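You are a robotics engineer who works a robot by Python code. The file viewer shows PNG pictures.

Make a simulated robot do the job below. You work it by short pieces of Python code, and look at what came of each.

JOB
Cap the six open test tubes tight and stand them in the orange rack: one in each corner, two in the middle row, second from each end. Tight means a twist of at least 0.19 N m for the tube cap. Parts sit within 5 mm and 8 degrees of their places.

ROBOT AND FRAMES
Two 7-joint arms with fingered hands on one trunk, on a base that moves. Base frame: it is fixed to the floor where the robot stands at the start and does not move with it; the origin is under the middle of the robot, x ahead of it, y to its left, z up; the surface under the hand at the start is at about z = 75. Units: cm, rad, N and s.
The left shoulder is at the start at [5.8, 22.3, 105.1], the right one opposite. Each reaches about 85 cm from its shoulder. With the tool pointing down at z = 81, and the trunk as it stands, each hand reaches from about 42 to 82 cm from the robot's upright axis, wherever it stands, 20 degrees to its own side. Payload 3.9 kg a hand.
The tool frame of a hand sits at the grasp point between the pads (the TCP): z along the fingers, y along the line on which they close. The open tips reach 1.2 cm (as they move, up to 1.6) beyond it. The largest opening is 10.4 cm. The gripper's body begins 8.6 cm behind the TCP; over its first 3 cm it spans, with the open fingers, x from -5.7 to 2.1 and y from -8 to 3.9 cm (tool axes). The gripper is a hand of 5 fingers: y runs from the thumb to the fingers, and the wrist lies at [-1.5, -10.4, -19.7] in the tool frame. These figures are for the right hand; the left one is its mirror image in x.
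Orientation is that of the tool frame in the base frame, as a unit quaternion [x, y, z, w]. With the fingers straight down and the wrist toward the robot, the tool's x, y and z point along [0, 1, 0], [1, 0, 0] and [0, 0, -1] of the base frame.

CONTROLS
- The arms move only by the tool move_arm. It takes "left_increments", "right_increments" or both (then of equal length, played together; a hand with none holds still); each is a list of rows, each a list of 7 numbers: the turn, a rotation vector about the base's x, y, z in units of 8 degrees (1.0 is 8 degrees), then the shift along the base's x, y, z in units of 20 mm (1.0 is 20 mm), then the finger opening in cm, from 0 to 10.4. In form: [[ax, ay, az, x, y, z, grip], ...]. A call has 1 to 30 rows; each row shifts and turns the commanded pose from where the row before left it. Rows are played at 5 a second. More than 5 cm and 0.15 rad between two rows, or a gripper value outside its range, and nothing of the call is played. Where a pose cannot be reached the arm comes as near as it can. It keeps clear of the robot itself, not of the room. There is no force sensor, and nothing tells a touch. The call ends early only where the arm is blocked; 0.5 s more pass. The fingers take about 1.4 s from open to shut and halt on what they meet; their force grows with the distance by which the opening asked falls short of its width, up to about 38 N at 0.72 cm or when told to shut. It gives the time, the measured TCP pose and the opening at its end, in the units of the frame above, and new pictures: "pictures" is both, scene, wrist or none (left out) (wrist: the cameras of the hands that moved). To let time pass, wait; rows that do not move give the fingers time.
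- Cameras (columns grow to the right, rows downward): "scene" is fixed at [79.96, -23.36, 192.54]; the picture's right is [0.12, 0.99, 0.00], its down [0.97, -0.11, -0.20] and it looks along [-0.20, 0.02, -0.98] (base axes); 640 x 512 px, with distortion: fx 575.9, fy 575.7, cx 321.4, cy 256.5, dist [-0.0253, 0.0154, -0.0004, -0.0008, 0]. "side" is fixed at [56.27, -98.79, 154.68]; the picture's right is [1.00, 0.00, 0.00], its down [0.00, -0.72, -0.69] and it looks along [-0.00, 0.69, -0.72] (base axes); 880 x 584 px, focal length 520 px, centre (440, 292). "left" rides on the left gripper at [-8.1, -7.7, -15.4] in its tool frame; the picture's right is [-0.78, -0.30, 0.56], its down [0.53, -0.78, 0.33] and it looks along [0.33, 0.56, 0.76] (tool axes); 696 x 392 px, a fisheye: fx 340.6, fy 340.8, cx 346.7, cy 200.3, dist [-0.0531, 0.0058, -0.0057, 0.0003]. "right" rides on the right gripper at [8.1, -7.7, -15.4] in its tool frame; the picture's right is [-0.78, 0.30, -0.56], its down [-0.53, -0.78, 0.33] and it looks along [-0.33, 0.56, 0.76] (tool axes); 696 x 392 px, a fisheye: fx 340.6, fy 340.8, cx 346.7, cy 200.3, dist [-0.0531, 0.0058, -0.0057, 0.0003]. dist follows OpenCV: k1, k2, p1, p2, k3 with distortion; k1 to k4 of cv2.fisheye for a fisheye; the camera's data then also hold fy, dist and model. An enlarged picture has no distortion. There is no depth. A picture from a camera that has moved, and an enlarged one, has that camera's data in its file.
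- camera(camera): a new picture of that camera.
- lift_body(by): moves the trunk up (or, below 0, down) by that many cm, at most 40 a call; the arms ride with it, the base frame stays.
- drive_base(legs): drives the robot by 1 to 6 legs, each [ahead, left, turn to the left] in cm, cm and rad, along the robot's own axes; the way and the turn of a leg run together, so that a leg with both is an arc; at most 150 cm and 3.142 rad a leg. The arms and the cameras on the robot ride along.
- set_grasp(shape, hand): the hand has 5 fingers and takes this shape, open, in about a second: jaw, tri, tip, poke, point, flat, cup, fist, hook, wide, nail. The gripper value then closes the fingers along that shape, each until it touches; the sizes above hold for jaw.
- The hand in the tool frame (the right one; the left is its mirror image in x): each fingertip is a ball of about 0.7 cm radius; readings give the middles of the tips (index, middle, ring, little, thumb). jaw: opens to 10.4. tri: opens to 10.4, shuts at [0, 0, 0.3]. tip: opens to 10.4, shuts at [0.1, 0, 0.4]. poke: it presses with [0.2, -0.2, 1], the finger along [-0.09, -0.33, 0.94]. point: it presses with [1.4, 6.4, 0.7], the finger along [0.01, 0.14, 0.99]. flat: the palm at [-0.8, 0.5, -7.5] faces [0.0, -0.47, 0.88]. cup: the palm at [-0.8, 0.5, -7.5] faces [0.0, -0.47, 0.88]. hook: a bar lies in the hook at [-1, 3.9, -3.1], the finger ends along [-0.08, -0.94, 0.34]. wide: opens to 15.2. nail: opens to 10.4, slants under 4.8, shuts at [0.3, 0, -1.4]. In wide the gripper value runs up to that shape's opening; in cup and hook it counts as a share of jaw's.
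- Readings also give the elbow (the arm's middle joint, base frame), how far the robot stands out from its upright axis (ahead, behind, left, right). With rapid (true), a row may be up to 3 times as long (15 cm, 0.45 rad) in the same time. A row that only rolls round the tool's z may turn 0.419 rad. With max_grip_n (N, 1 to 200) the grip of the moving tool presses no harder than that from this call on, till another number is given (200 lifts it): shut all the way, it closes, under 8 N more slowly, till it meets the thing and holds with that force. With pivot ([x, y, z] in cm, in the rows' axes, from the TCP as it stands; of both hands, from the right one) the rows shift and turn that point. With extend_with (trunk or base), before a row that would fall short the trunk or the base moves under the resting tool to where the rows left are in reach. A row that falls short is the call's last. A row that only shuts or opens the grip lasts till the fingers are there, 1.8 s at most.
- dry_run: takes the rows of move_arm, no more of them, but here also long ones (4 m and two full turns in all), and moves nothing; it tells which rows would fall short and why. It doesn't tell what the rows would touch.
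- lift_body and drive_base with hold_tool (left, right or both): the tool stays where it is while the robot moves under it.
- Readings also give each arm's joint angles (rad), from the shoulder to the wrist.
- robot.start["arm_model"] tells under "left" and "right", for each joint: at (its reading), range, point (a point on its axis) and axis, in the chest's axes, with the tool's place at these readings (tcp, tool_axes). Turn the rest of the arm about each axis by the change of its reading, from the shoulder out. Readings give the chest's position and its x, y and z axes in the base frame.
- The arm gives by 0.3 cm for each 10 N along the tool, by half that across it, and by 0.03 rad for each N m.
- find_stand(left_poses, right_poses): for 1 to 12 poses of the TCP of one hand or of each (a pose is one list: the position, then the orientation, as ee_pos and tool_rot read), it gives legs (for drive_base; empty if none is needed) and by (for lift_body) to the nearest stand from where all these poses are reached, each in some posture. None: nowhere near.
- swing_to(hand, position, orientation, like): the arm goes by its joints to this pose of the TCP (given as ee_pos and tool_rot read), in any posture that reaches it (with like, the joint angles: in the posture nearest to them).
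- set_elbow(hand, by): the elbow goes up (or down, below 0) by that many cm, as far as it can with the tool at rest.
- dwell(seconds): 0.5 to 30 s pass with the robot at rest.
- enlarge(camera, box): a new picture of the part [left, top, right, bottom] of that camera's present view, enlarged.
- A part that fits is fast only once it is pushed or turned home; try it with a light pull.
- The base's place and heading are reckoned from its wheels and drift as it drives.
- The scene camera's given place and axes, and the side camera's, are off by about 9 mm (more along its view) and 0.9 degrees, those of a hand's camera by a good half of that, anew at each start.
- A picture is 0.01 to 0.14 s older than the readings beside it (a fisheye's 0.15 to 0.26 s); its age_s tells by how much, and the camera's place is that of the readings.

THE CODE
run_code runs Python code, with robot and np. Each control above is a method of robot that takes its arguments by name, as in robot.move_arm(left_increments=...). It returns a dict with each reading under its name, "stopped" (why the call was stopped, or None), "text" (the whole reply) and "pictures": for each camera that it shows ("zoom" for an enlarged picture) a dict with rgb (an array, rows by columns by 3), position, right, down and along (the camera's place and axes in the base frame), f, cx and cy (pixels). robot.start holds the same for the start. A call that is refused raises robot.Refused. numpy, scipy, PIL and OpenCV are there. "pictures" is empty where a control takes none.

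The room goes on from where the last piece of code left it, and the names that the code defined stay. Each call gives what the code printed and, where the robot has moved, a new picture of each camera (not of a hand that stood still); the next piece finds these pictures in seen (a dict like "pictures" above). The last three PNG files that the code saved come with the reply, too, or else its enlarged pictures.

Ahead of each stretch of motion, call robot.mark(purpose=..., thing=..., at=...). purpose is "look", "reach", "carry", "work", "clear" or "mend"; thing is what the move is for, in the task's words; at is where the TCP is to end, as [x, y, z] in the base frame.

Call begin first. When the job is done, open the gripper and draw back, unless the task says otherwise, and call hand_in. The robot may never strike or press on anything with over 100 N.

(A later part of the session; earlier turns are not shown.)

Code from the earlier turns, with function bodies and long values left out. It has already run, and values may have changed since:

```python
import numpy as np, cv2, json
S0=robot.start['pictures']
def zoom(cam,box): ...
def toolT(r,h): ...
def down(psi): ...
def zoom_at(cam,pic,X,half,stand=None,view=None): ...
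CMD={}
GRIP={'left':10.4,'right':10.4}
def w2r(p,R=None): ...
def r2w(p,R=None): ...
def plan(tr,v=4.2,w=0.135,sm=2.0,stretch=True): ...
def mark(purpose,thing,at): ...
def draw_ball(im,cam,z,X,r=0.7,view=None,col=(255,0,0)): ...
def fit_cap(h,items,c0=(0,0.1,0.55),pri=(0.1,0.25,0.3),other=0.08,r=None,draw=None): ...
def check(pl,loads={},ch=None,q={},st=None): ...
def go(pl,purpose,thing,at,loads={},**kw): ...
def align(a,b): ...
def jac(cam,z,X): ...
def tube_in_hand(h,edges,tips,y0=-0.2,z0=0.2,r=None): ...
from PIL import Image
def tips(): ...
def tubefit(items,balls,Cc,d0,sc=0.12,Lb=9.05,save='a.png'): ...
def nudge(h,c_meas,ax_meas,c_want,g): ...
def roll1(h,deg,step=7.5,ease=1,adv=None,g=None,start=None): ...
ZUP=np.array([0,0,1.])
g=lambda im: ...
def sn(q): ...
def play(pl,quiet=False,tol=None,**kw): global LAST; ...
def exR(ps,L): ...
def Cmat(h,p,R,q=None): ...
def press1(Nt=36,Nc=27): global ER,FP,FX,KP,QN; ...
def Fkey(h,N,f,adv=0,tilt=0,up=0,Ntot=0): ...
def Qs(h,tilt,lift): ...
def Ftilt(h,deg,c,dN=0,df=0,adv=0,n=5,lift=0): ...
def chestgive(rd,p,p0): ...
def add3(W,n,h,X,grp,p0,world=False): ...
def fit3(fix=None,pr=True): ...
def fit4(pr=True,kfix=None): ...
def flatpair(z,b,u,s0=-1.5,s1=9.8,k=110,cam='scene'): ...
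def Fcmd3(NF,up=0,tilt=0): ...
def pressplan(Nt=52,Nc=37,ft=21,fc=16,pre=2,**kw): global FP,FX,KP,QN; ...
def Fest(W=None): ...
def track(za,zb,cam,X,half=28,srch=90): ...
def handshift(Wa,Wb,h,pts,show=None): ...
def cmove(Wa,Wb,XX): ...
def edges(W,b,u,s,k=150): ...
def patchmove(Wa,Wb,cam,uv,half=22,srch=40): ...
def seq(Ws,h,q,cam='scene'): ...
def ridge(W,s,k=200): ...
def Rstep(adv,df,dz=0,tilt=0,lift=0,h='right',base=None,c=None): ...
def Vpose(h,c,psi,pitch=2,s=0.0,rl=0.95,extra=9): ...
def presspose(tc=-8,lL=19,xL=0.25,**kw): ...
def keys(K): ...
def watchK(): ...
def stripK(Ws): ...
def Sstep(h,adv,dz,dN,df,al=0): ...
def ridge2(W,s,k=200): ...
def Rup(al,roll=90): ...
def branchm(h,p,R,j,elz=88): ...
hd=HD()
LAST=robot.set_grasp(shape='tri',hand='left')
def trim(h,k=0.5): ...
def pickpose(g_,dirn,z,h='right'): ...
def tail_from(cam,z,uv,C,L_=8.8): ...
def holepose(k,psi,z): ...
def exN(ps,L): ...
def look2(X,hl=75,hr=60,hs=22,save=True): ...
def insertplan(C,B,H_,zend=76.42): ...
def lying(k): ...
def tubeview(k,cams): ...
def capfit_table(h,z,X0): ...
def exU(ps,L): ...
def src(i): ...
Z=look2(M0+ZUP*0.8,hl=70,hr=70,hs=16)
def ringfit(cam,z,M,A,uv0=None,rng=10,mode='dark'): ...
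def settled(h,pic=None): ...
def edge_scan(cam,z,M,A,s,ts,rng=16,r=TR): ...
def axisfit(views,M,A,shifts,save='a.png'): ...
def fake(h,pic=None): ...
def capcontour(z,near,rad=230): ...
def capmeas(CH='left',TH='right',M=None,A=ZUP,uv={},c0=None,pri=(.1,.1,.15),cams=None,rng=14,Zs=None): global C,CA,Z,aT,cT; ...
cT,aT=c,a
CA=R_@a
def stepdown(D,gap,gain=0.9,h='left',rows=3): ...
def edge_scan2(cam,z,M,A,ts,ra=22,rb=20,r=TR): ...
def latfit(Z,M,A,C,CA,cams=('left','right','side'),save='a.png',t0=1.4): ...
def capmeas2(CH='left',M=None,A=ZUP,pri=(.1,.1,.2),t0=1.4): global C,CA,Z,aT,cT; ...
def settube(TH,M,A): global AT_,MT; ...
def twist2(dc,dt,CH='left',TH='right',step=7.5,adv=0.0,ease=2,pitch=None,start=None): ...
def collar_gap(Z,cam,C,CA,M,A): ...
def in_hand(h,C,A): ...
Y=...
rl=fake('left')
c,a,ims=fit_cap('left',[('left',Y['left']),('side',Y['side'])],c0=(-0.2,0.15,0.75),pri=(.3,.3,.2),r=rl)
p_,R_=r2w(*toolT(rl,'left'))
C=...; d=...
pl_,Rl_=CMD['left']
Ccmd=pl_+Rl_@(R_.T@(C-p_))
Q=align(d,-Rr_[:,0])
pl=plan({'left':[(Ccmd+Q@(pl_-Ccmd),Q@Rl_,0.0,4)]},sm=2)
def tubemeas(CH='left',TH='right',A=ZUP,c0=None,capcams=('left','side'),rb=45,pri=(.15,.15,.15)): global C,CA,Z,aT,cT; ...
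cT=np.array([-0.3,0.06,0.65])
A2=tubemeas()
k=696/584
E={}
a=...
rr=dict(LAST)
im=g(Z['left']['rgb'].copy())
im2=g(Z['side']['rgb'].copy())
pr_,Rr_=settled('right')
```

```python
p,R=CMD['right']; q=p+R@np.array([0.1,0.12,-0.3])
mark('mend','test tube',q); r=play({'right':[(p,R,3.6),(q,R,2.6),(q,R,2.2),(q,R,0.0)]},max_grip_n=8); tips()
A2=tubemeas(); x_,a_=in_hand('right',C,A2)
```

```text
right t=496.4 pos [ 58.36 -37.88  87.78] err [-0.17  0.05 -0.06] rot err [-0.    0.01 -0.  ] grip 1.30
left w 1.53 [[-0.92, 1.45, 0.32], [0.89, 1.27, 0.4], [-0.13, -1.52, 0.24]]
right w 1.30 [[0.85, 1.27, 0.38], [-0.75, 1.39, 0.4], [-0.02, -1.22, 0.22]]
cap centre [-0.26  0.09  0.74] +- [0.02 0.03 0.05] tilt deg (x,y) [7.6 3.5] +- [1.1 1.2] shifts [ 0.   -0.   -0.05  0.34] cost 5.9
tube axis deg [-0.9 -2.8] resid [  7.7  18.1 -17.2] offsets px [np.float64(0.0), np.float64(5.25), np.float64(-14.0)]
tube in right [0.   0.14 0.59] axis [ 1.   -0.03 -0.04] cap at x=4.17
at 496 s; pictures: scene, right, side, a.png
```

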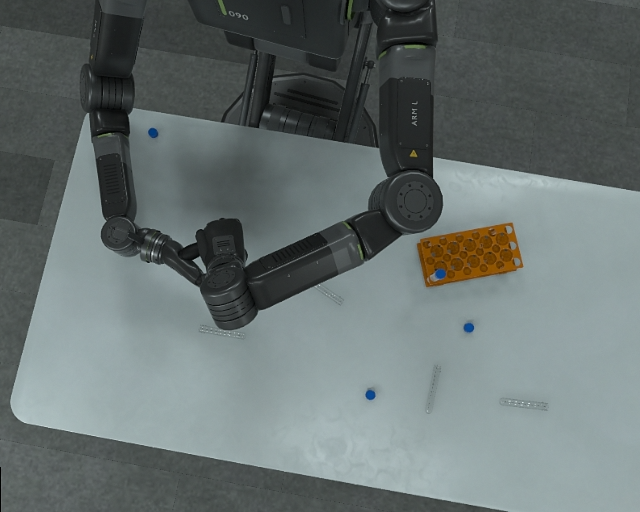

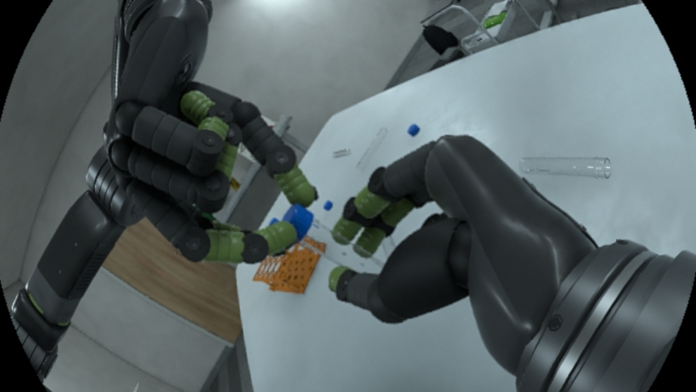

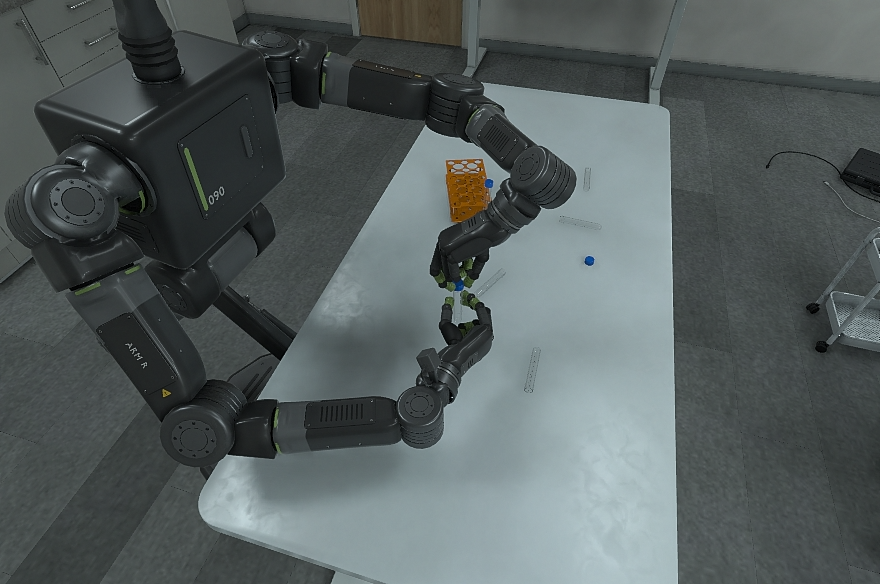

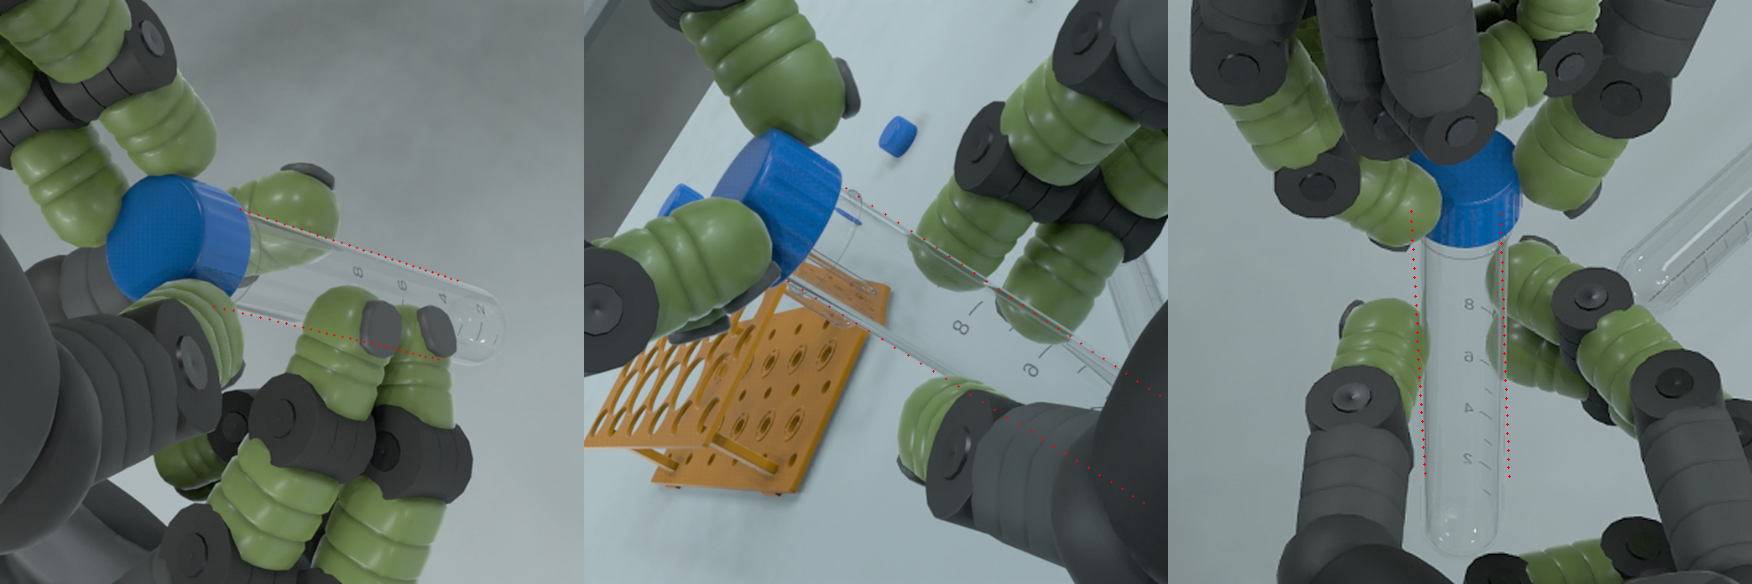

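```python
def psi_of(h): y=CMD[h][1][:,1]; return (np.degrees(np.arctan2(y[1],y[0]))-hd+180)%360-180
def backroll(h,Cw,psi1,ct=(0,0.13,0.2),gopen=3.7,step=12,bias=(0,0,0),up=0.45):
    p,R=CMD[h]; Cr=w2r(Cw,np.eye(3))[0]+bias; psi0=psi_of(h); ct=np.array(ct,float); ct0=ct+[0,0,up]
    if h=='left' and psi0>psi1: psi0-=360
    R0=down(hd+psi0); out=[(p,R,GRIP[h]),(p,R,gopen)]
    q=Cr-R0@ct0; out.append((q,R0,gopen))
    n=int(np.ceil(abs(psi1-psi0)/step))+2; v=np.minimum(np.minimum(np.arange(1,n+1),np.arange(n,0,-1))/3,1); s=np.cumsum(v)/v.sum()
    for t in s: out.append((q,down(hd+psi0+(psi1-psi0)*t),gopen))
    R1=down(hd+psi1); out+=[((q+Cr-R1@ct)/2,R1,gopen-0.4),(Cr-R1@ct,R1,2.9)]; return out
print(psi_of('left'),C)
pl={'left':backroll('left',C,12)}; Bs=check(pl); r=go(pl,'work','tube cap',pl['left'][-1][0]); tips()
cT=np.array([0,0.13,0.2]); A2=tubemeas(pri=(.3,.3,.3),rb=20); x_,a_=in_hand('right',C,A2)
```

```text
-154.6816449738593 [ 58.38 -37.44  91.84]
left: arm-table 26.5 hand-table 15.9 rack 17.6(row 7) joint margin 0.20(j6) maxdq 0.33 ikerr 0.000 end q [ 1.5   0.43 -1.49  2.02  0.83 -1.77  1.71] elbow [ 58.  -6. 110.]
left-right clearance [1.6 1.5 1.8 1.9 2.  2.1 2.2 2.3 2.5 2.6 2.4 2.1 1.8 1.7 1.6 1.6 1.7 1.6 1.6 1.4 1.3]
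rows 20 | every row is in reach
left t=502.0 pos [ 57.96 -37.39  92.07] err [-0.09  0.06  0.03] rot err [-0.    0.01  0.  ] grip 2.90
left w 2.90 [[-0.85, 2.08, 0.31], [0.88, 2.1, 0.5], [-0.02, -2.2, 0.25]]
right w 1.20 [[0.85, 1.27, 0.38], [-0.84, 1.2, 0.41], [-0.01, -1.24, 0.27]]
cap centre [-0.55  0.27  0.4 ] +- [0.02 0.02 0.03] tilt deg (x,y) [-1.9 -1.2] +- [0.7 0.6] shifts [ 0.   -0.    0.   -0.06] cost 20.2
tube axis deg [-2.1 -3.4] resid [-1.6  4.8 -5.6] offsets px [np.float64(4.25), np.float64(-0.25), np.float64(-8.25)]
tube in right [0.   0.04 0.14] axis [ 1.   -0.06 -0.05] cap at x=3.94
at 502 s; pictures: scene, left, side, a.png
```

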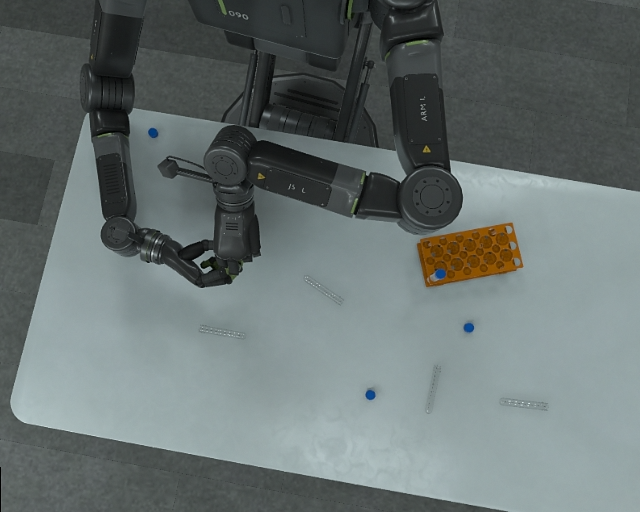

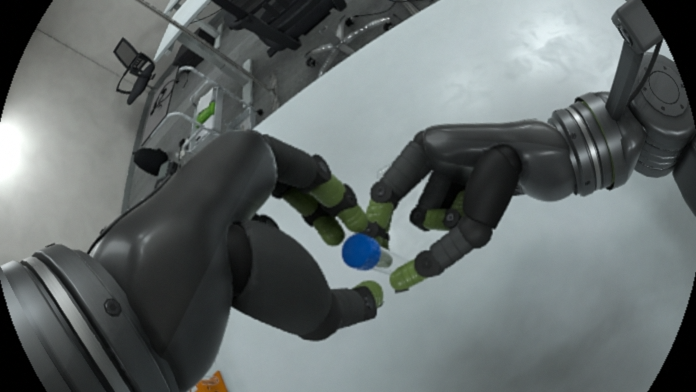

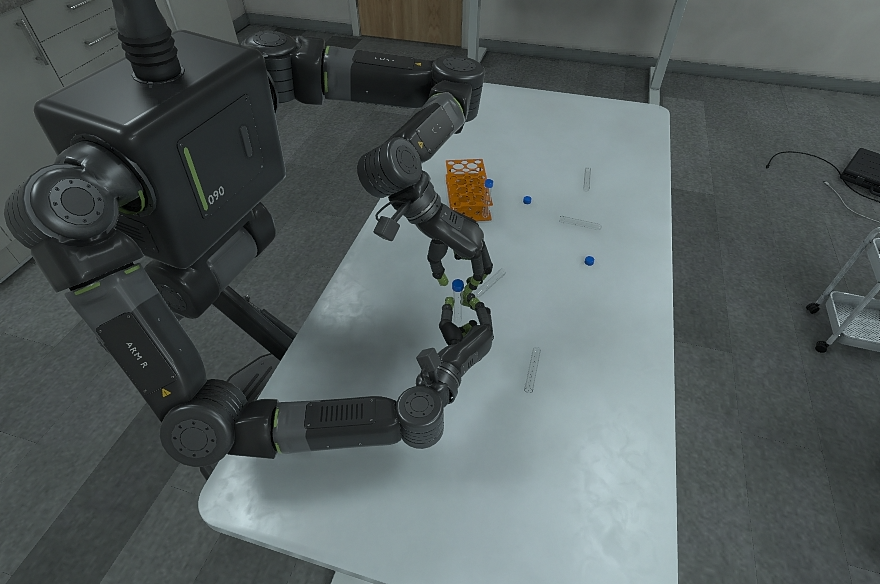

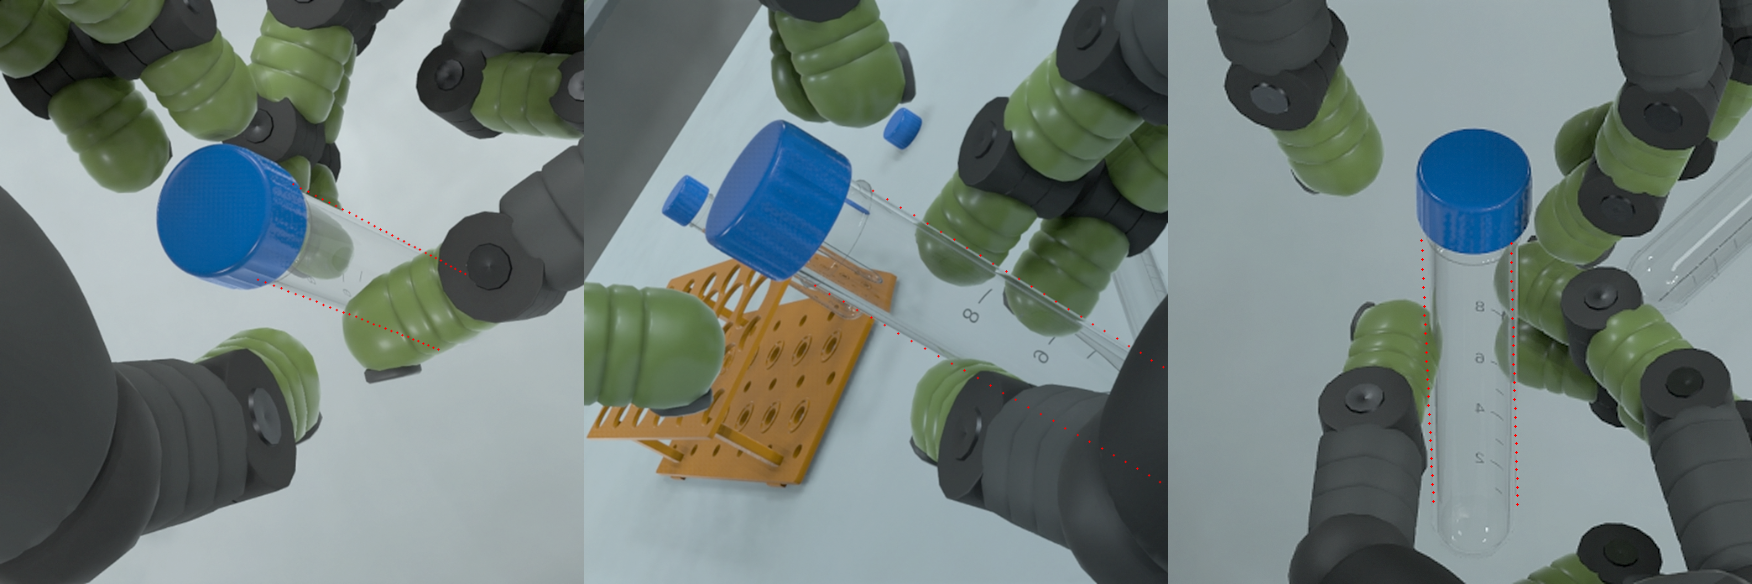

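```python
print(np.degrees(CA[:2]),np.degrees(A2[:2]))
Ax=CA+A2; Ax[0]*=0.6; Ax/=np.linalg.norm(Ax); p_,R_=settled('left')
CT=np.array([0,0.1,0.25]); wp=nudge('left',cT,R_.T@-Ax,CT,2.7)
pl=plan({'left':[wp+(2,)]},sm=1); pl['left'].append((wp[0],wp[1],0.0)); mark('work','tube cap',wp[0]); r=play(pl,max_grip_n=8); tips()
def watchS():
    p,R=settled('left'); X=p+R@[0,0,2.5]
    return {'left':zoom('left',[310,200,430,320]),'right':zoom('right',[275,185,385,295]),'side':zoom_at('side',S0['side'],X,22)}
def stripS(Ws,save='a.png'):
    Image.fromarray(np.vstack([np.hstack([cv2.resize(g(w[k]['rgb'] if k!='side' else w[k]['rgb'][:,148:732]),(480,480),interpolation=cv2.INTER_AREA) for w in Ws]) for k in('left','right','side')])).save(save)
S1=watchS(); c,a,_=fit_cap('left',[('left',S1['left'])],c0=CT,pri=(.1,.1,.08),r=fake('left'))
assert LAST['left_grip_width']>1.0 and LAST['right_grip_width']>0.8
stripS([S1,S1])
```

```text
[-1.27 -1.65] [-2.1  -3.42]
left t=504.1 pos [ 58.1  -38.08  91.92] err [-0.01 -0.04  0.03] rot err [ 0. -0.  0.] grip 1.22
left w 1.22 [[-0.95, 1.22, 0.35], [0.78, 1.41, 0.37], [-0.06, -1.35, 0.32]]
right w 1.27 [[0.91, 1.17, 0.42], [-0.92, 1.24, 0.23], [-0.01, -1.31, 0.19]]
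cap centre [-0.02  0.01  0.31] +- [0.02 0.02 0.04] tilt deg (x,y) [ 0.3 -0. ] +- [1.4 1.6] shifts [0. 0.] cost 66.0
at 504 s; pictures: scene, left, side, a.png
```

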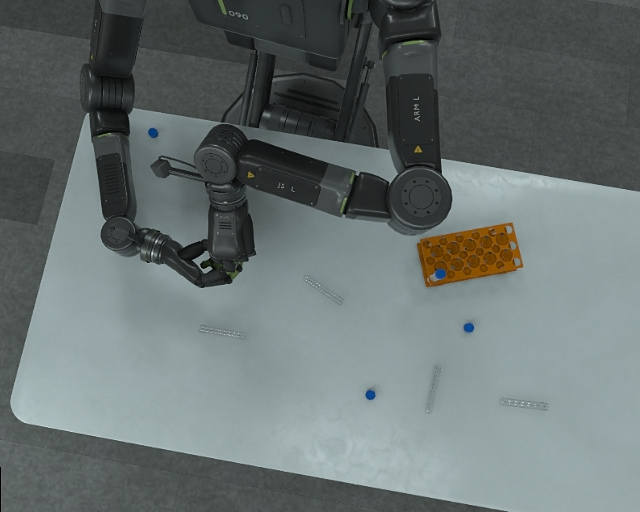

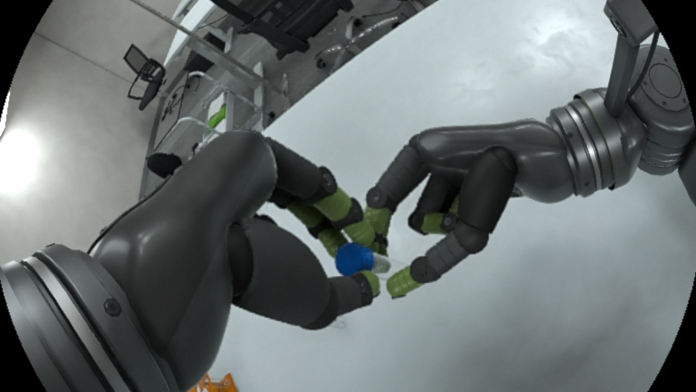

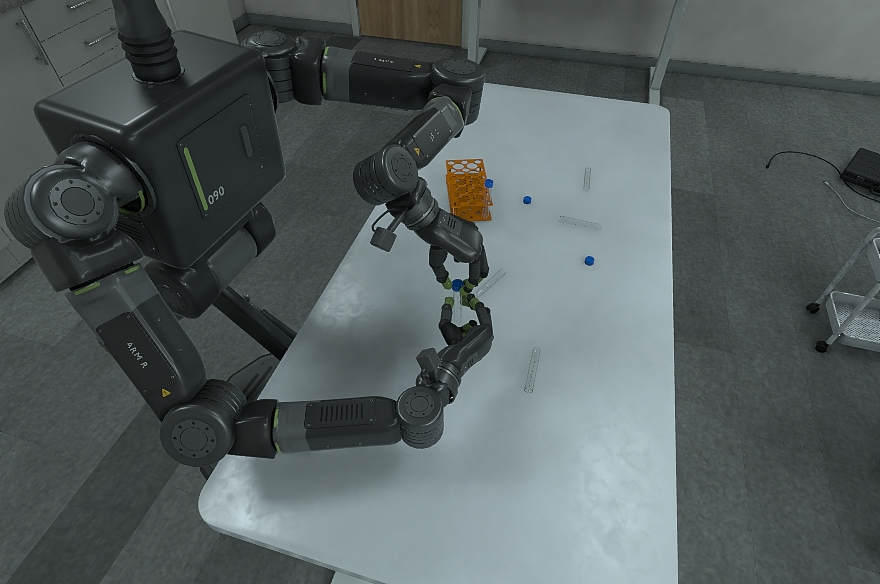

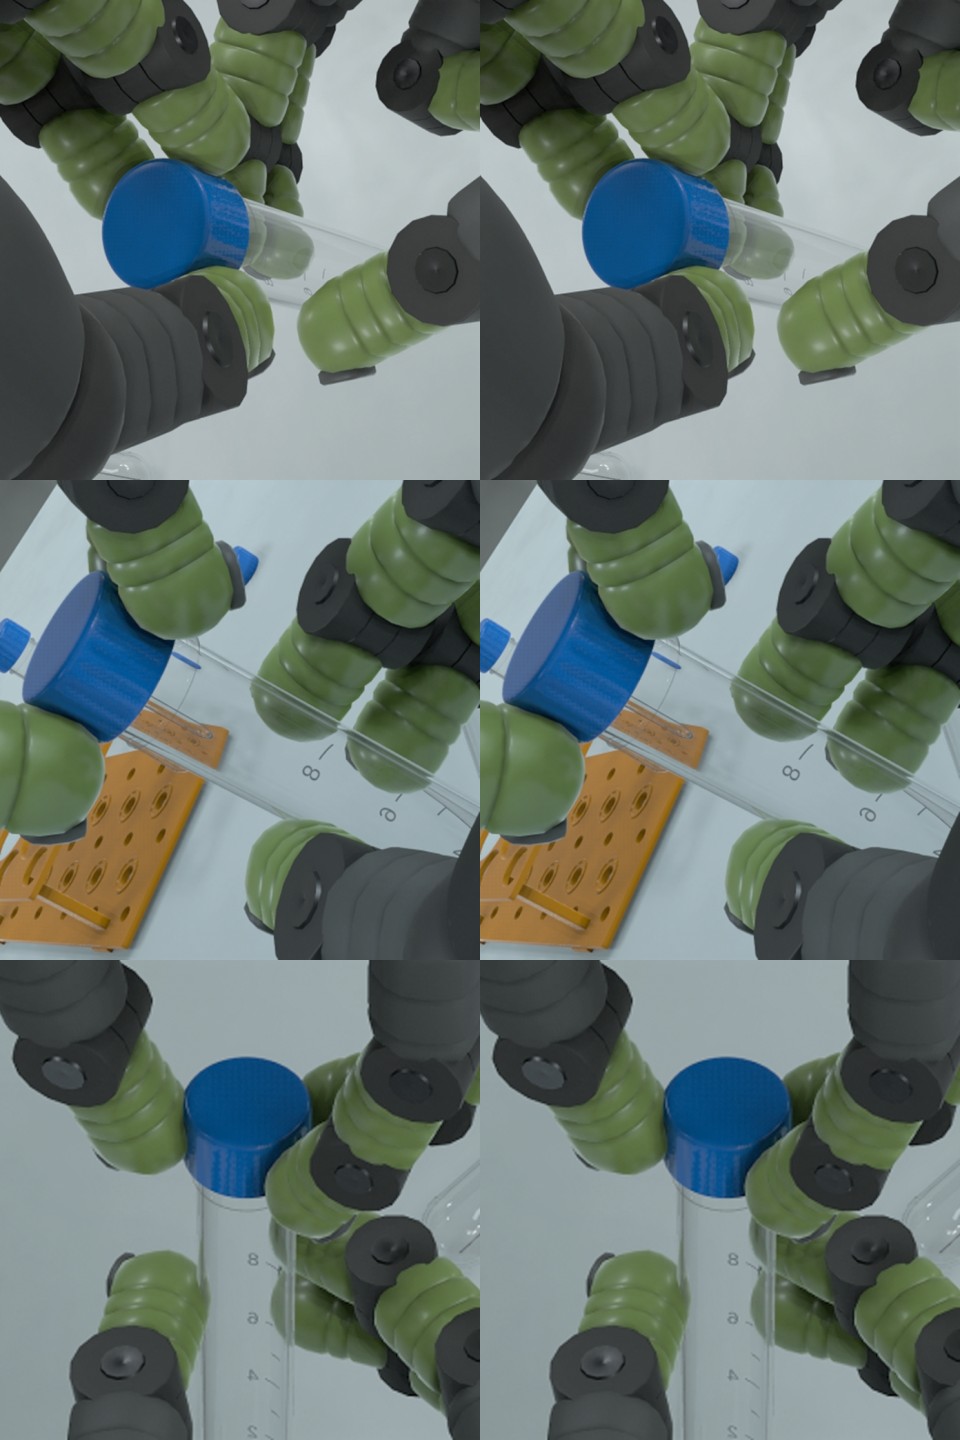

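```python
CT=np.array([-0.02,0.05,0.3]); mark('work','tube cap',CMD['left'][0]); Ws=[S1]
for dg in (60,):
    r=play({'left':roll1('left',dg)}); tips(); Ws.append(watchS())
stripS(Ws)
```

```text
left t=506.3 pos [ 58.08 -37.83  91.81] err [-0.07  0.18 -0.03] rot err [ 0.  0. -0.] grip 1.17
left w 1.17 [[-0.95, 1.22, 0.35], [0.9, 1.29, 0.35], [-0.09, -1.45, 0.33]]
right w 1.20 [[0.91, 1.17, 0.42], [-0.93, 1.17, 0.29], [-0.04, -1.48, 0.23]]
at 506 s; pictures: scene, left, side, a.png
```

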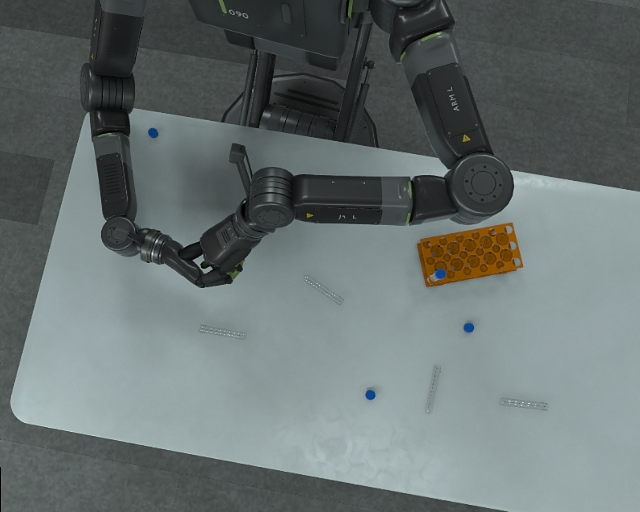

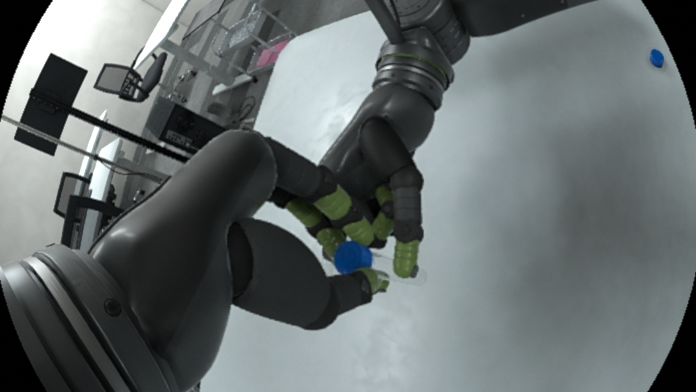

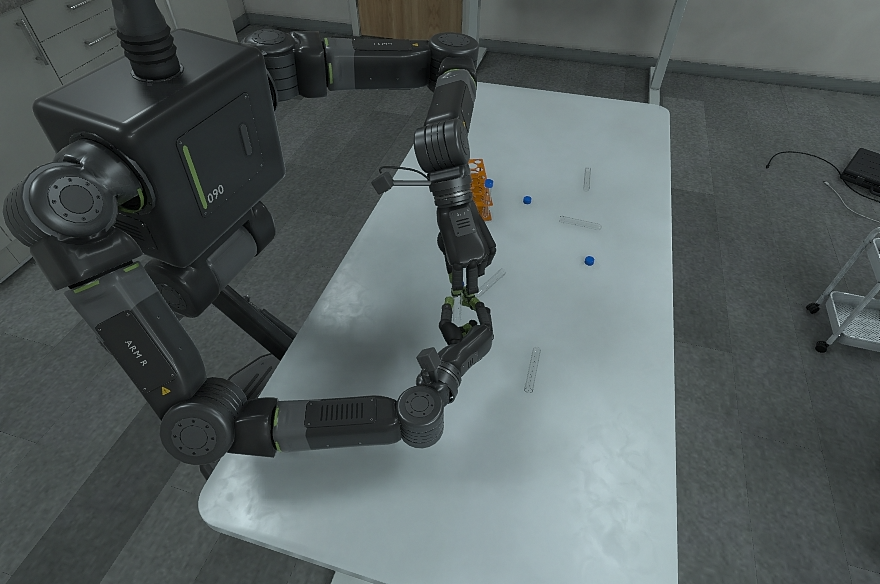

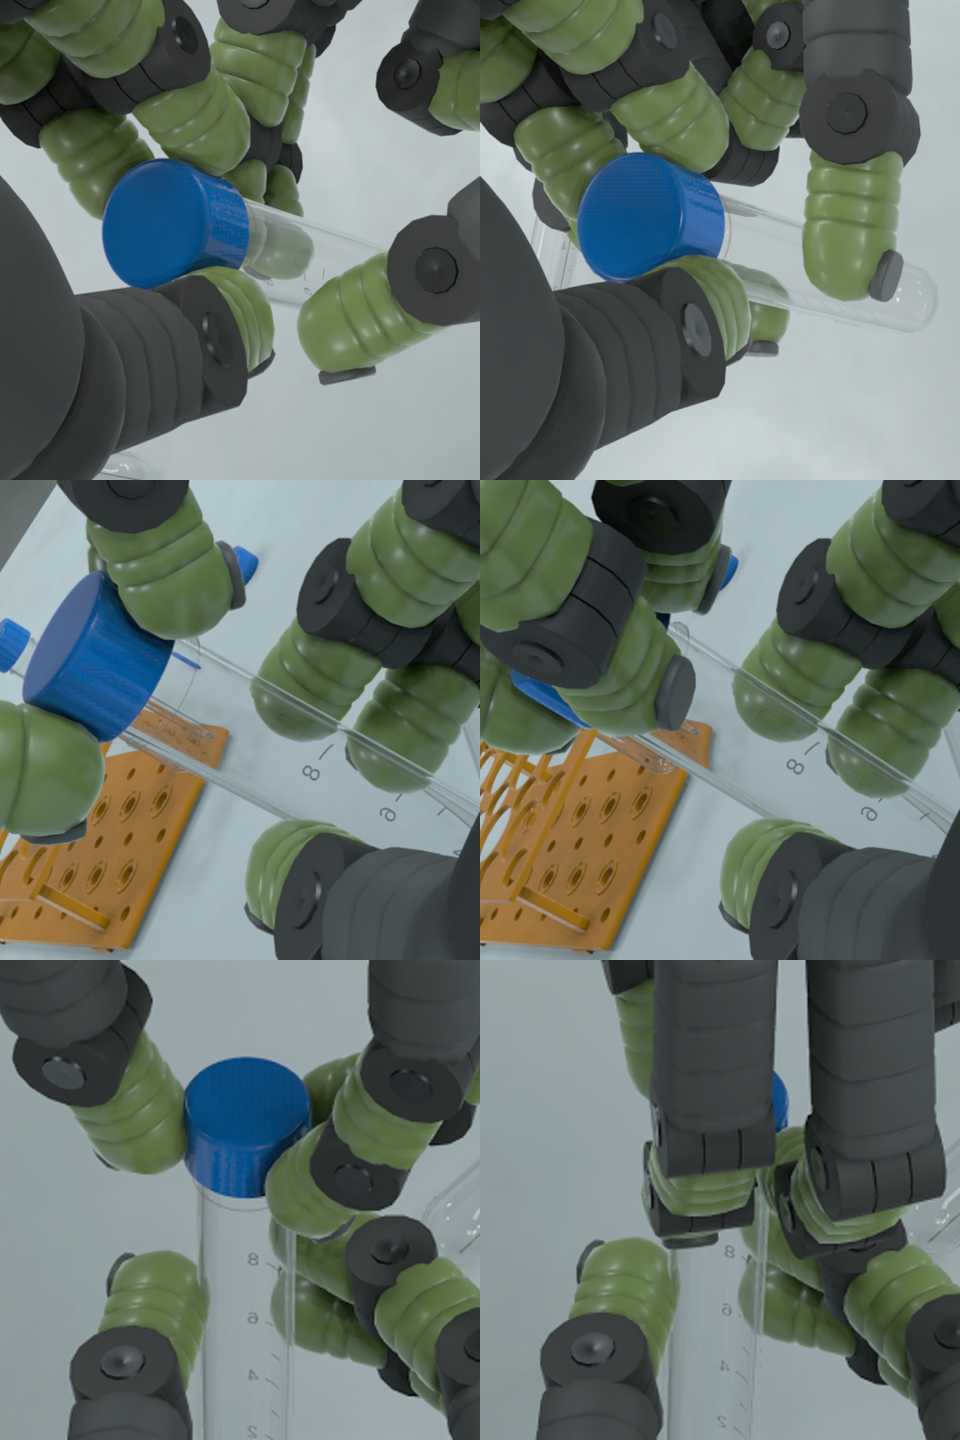

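```python
r=play({'left':roll1('left',55)}); tips(); Ws.append(watchS())
if LAST['right_grip_width']>0.9: stripS(Ws[-2:])
```

```text
left t=508.6 pos [ 58.11 -37.95  91.85] err [-0.09  0.08  0.05] rot err [-0.01 -0.    0.  ] grip 1.18
left w 1.18 [[-0.9, 1.1, 0.37], [0.98, 1.37, 0.26], [0.01, -1.41, 0.32]]
right w 0.91 [[0.79, 0.79, 0.26], [-0.87, 0.84, 0.27], [-0.02, -0.82, 0.08]]
at 509 s; pictures: scene, right, left, side, a.png
```

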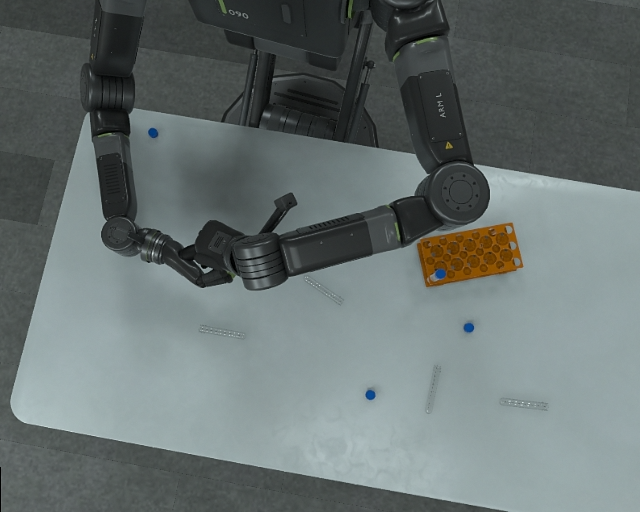

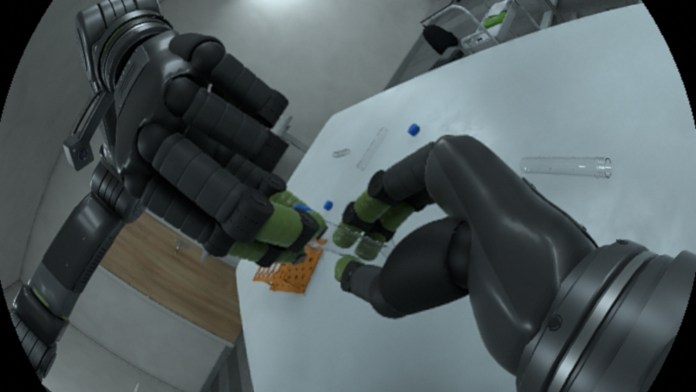

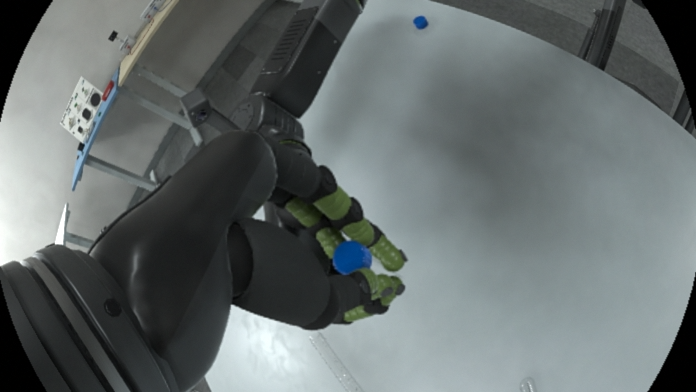

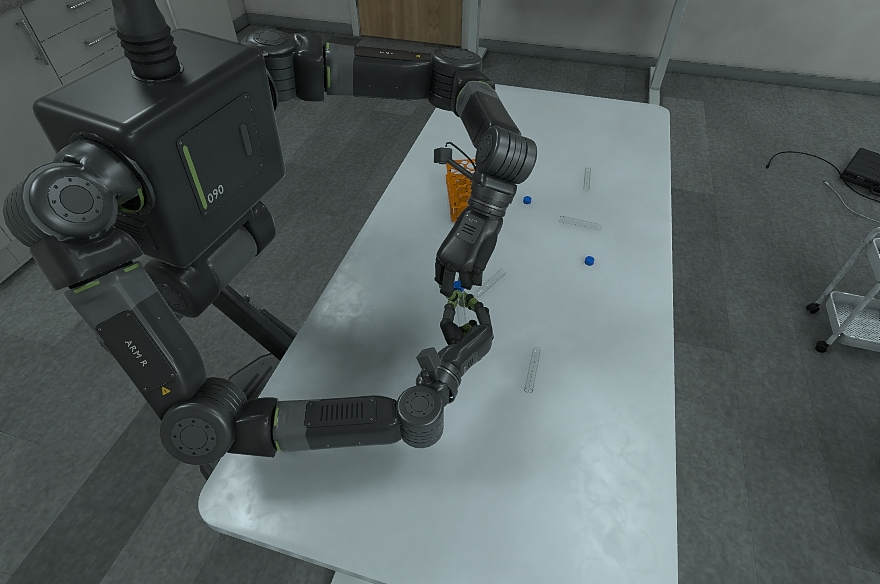

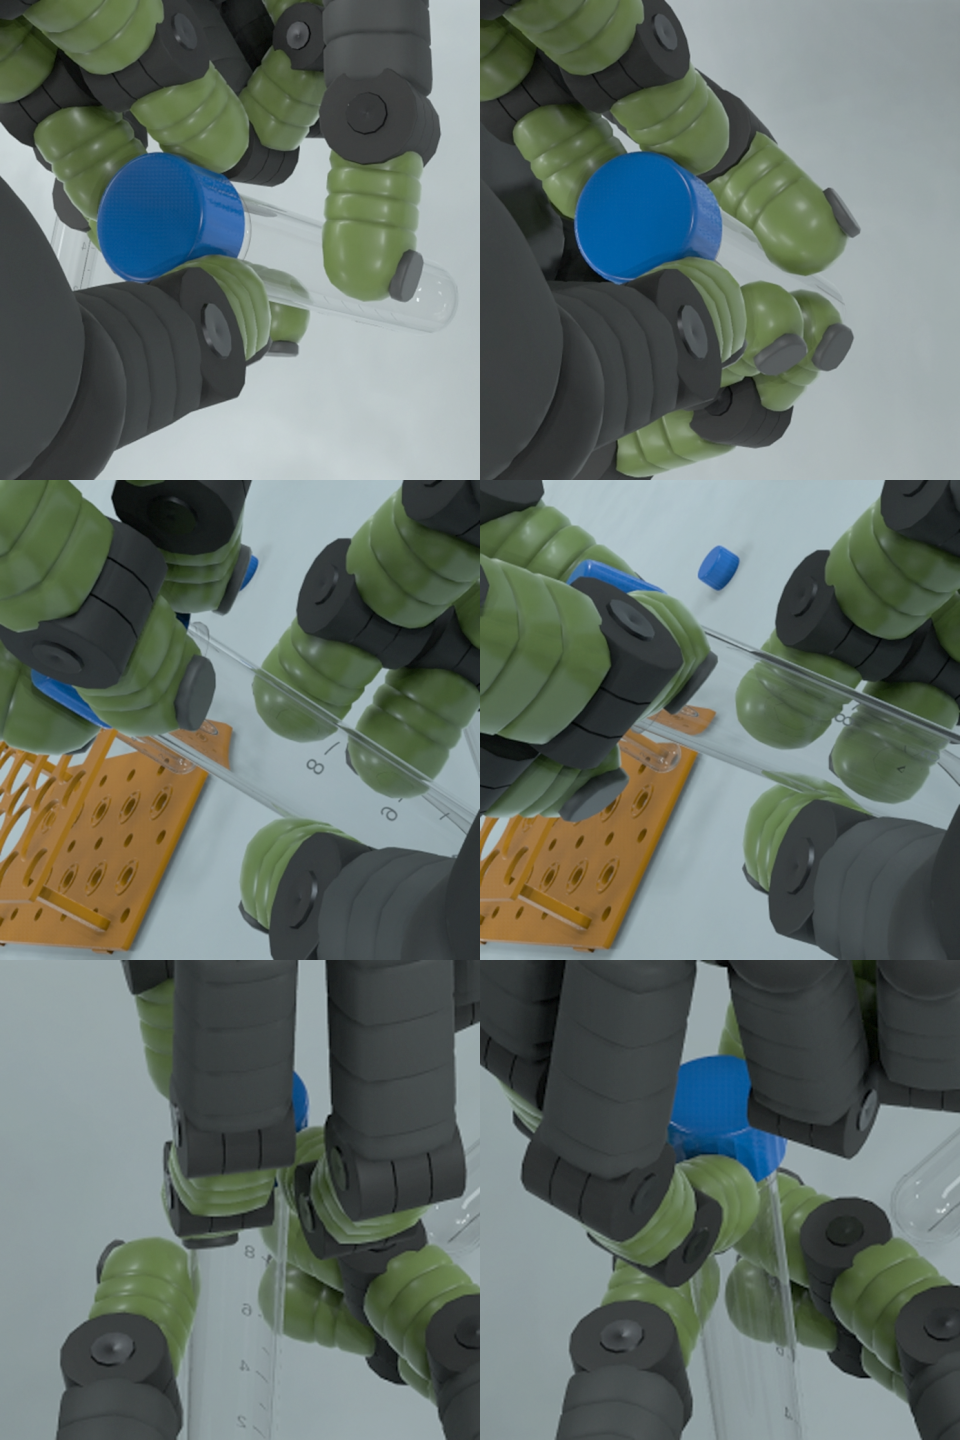

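```python
found=[]
def walk(name,o,dep=0):
    if isinstance(o,dict):
        if 'rgb' in o and 'position' in o:
            im=o['rgb'].astype(int); m=((im[...,2]-im[...,0])>0.45*im[...,2])&(im[...,2]>35); found.append((name,int(m.sum()),id(o),o))
        elif dep<2:
            for k,v in list(o.items()): walk('%s[%r]'%(name,k),v,dep+1)
    elif isinstance(o,(list,tuple)) and dep<2 and len(o)<30:
        for i,v in enumerate(o): walk('%s[%d]'%(name,i),v,dep+1)
for k,v in list(globals().items()):
    if not k.startswith('_') and k not in('found',): walk(k,v)
seen_=set(); F=[]
for n,cn,i,o in found:
    if i not in seen_ and cn>6000: seen_.add(i); F.append((n,cn,o))
print(len(F)); print([n for n,cn,o in F])
```

```text
130
['z2', "Z['left']", "Z['right']", "Z['side']", 'z', 'pic', 'zA', 'zB', 'zz[1]', 'z2b', 'zC', 'z2c', 'zD', 'z2d', 'zE', 'zF', 'zG', 'zH', 'zT0', 'zT1', 'zr3', 'zw', 'zr4', 'zr5', 'zr6', 'zs7', 'zr7', 'zs8', 'zr8', 'zs9', 'zr9', 'zs10', 'zr10', 'zr11', 'zsA', 'zrA', 'v0[0]', 'v0[1]', 'v0[2]', 'v1[0]', 'v1[1]', 'v1[2]', "W0['c']", "W1['c']", "W2['c']", "W2['scene']", "W3['c']", "W3['t']", "W3['scene']", "W4['c']", "W4['t']", "W4['scene']", "W4['side']", "W5['c']", "W5['t']", "W5['side']", "W6['c']", "W6['t']", "W6['scene']", "W6['side']", "W7['c']", "W7['t']", "W7['side']", 'LV[2]', 'items[0][1]', 'items[1][1]', 'items[2][1]', "V0['c']", "V1['c']", "V2['c']", "V3['c']", "V4['c']", "V5['c']", "V5['c2']", "V6['c']", "V6['c2']", "Y0['c']", "Y1['c']", "Y1['side']", "Ys[1]['c']", "Ys[2]['c']", "Ys[3]['c']", "Ys[3]['t']", "Ys[3]['side']", "Zc['right']", "Zc['left']", "X1['c']", "A0['c']", "A1['c']", "V7['c']", "V7['c2']", "V8['c']", "V8['c2']", "Y['left']", "Y['right']", "Y['side']", "V9['c']", "V9['c2']", "V10['c']", "V10['c2']", "V11['c']", "V11['c2']", "V11['m']",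 "V12['c']", "V12['c2']", "V13['c']", "V13['c2']", "V14['c']", "V14['c2']", "H0['capL']", "H0['capR']", "H0['capS']", "H0['tubeL']", "H0['tubeR']", "K3['r']", "K6['r']", "K7['r']", "K8['r']", "K9['r']", "K10['r']", "K11['r']", "Ws[0]['left']", "Ws[0]['right']", "Ws[0]['side']", "Ws[1]['left']", "Ws[2]['left']", "Ws[2]['side']", "K12['r']", "K13['side']", "K16['side']"]
at 509 s; pictures: none, as the robot has not moved
```

```python
def capcrop(o,h=170,out=440):
    im=o['rgb'].astype(int); m=(((im[...,2]-im[...,0])>0.45*im[...,2])&(im[...,2]>35)).astype(np.uint8); n,lab,st,ce=cv2.connectedComponentsWithStats(m); i=1+np.argmax(st[1:,4]); u=ce[i].astype(int)
    P_=cv2.copyMakeBorder(g(o['rgb']),h,h,h,h,cv2.BORDER_CONSTANT); return cv2.resize(P_[u[1]:u[1]+2*h,u[0]:u[0]+2*h],(out,out),interpolation=cv2.INTER_CUBIC)
names=["H0['capL']","H0['capR']","H0['capS']","K16['side']","Z['left']","Z['right']","Z['side']","Ws[0]['side']","zr9","W3['t']","W7['t']","Zc['right']"]
ims=[capcrop(eval(n)) for n in names]
for im,n in zip(ims,names): cv2.putText(im,n,(5,25),0,0.8,(255,255,0),2)
Image.fromarray(np.vstack([np.hstack(ims[i:i+4]) for i in(0,4,8)])).save('a.png')
```

```text
at 509 s; pictures: a.png
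```

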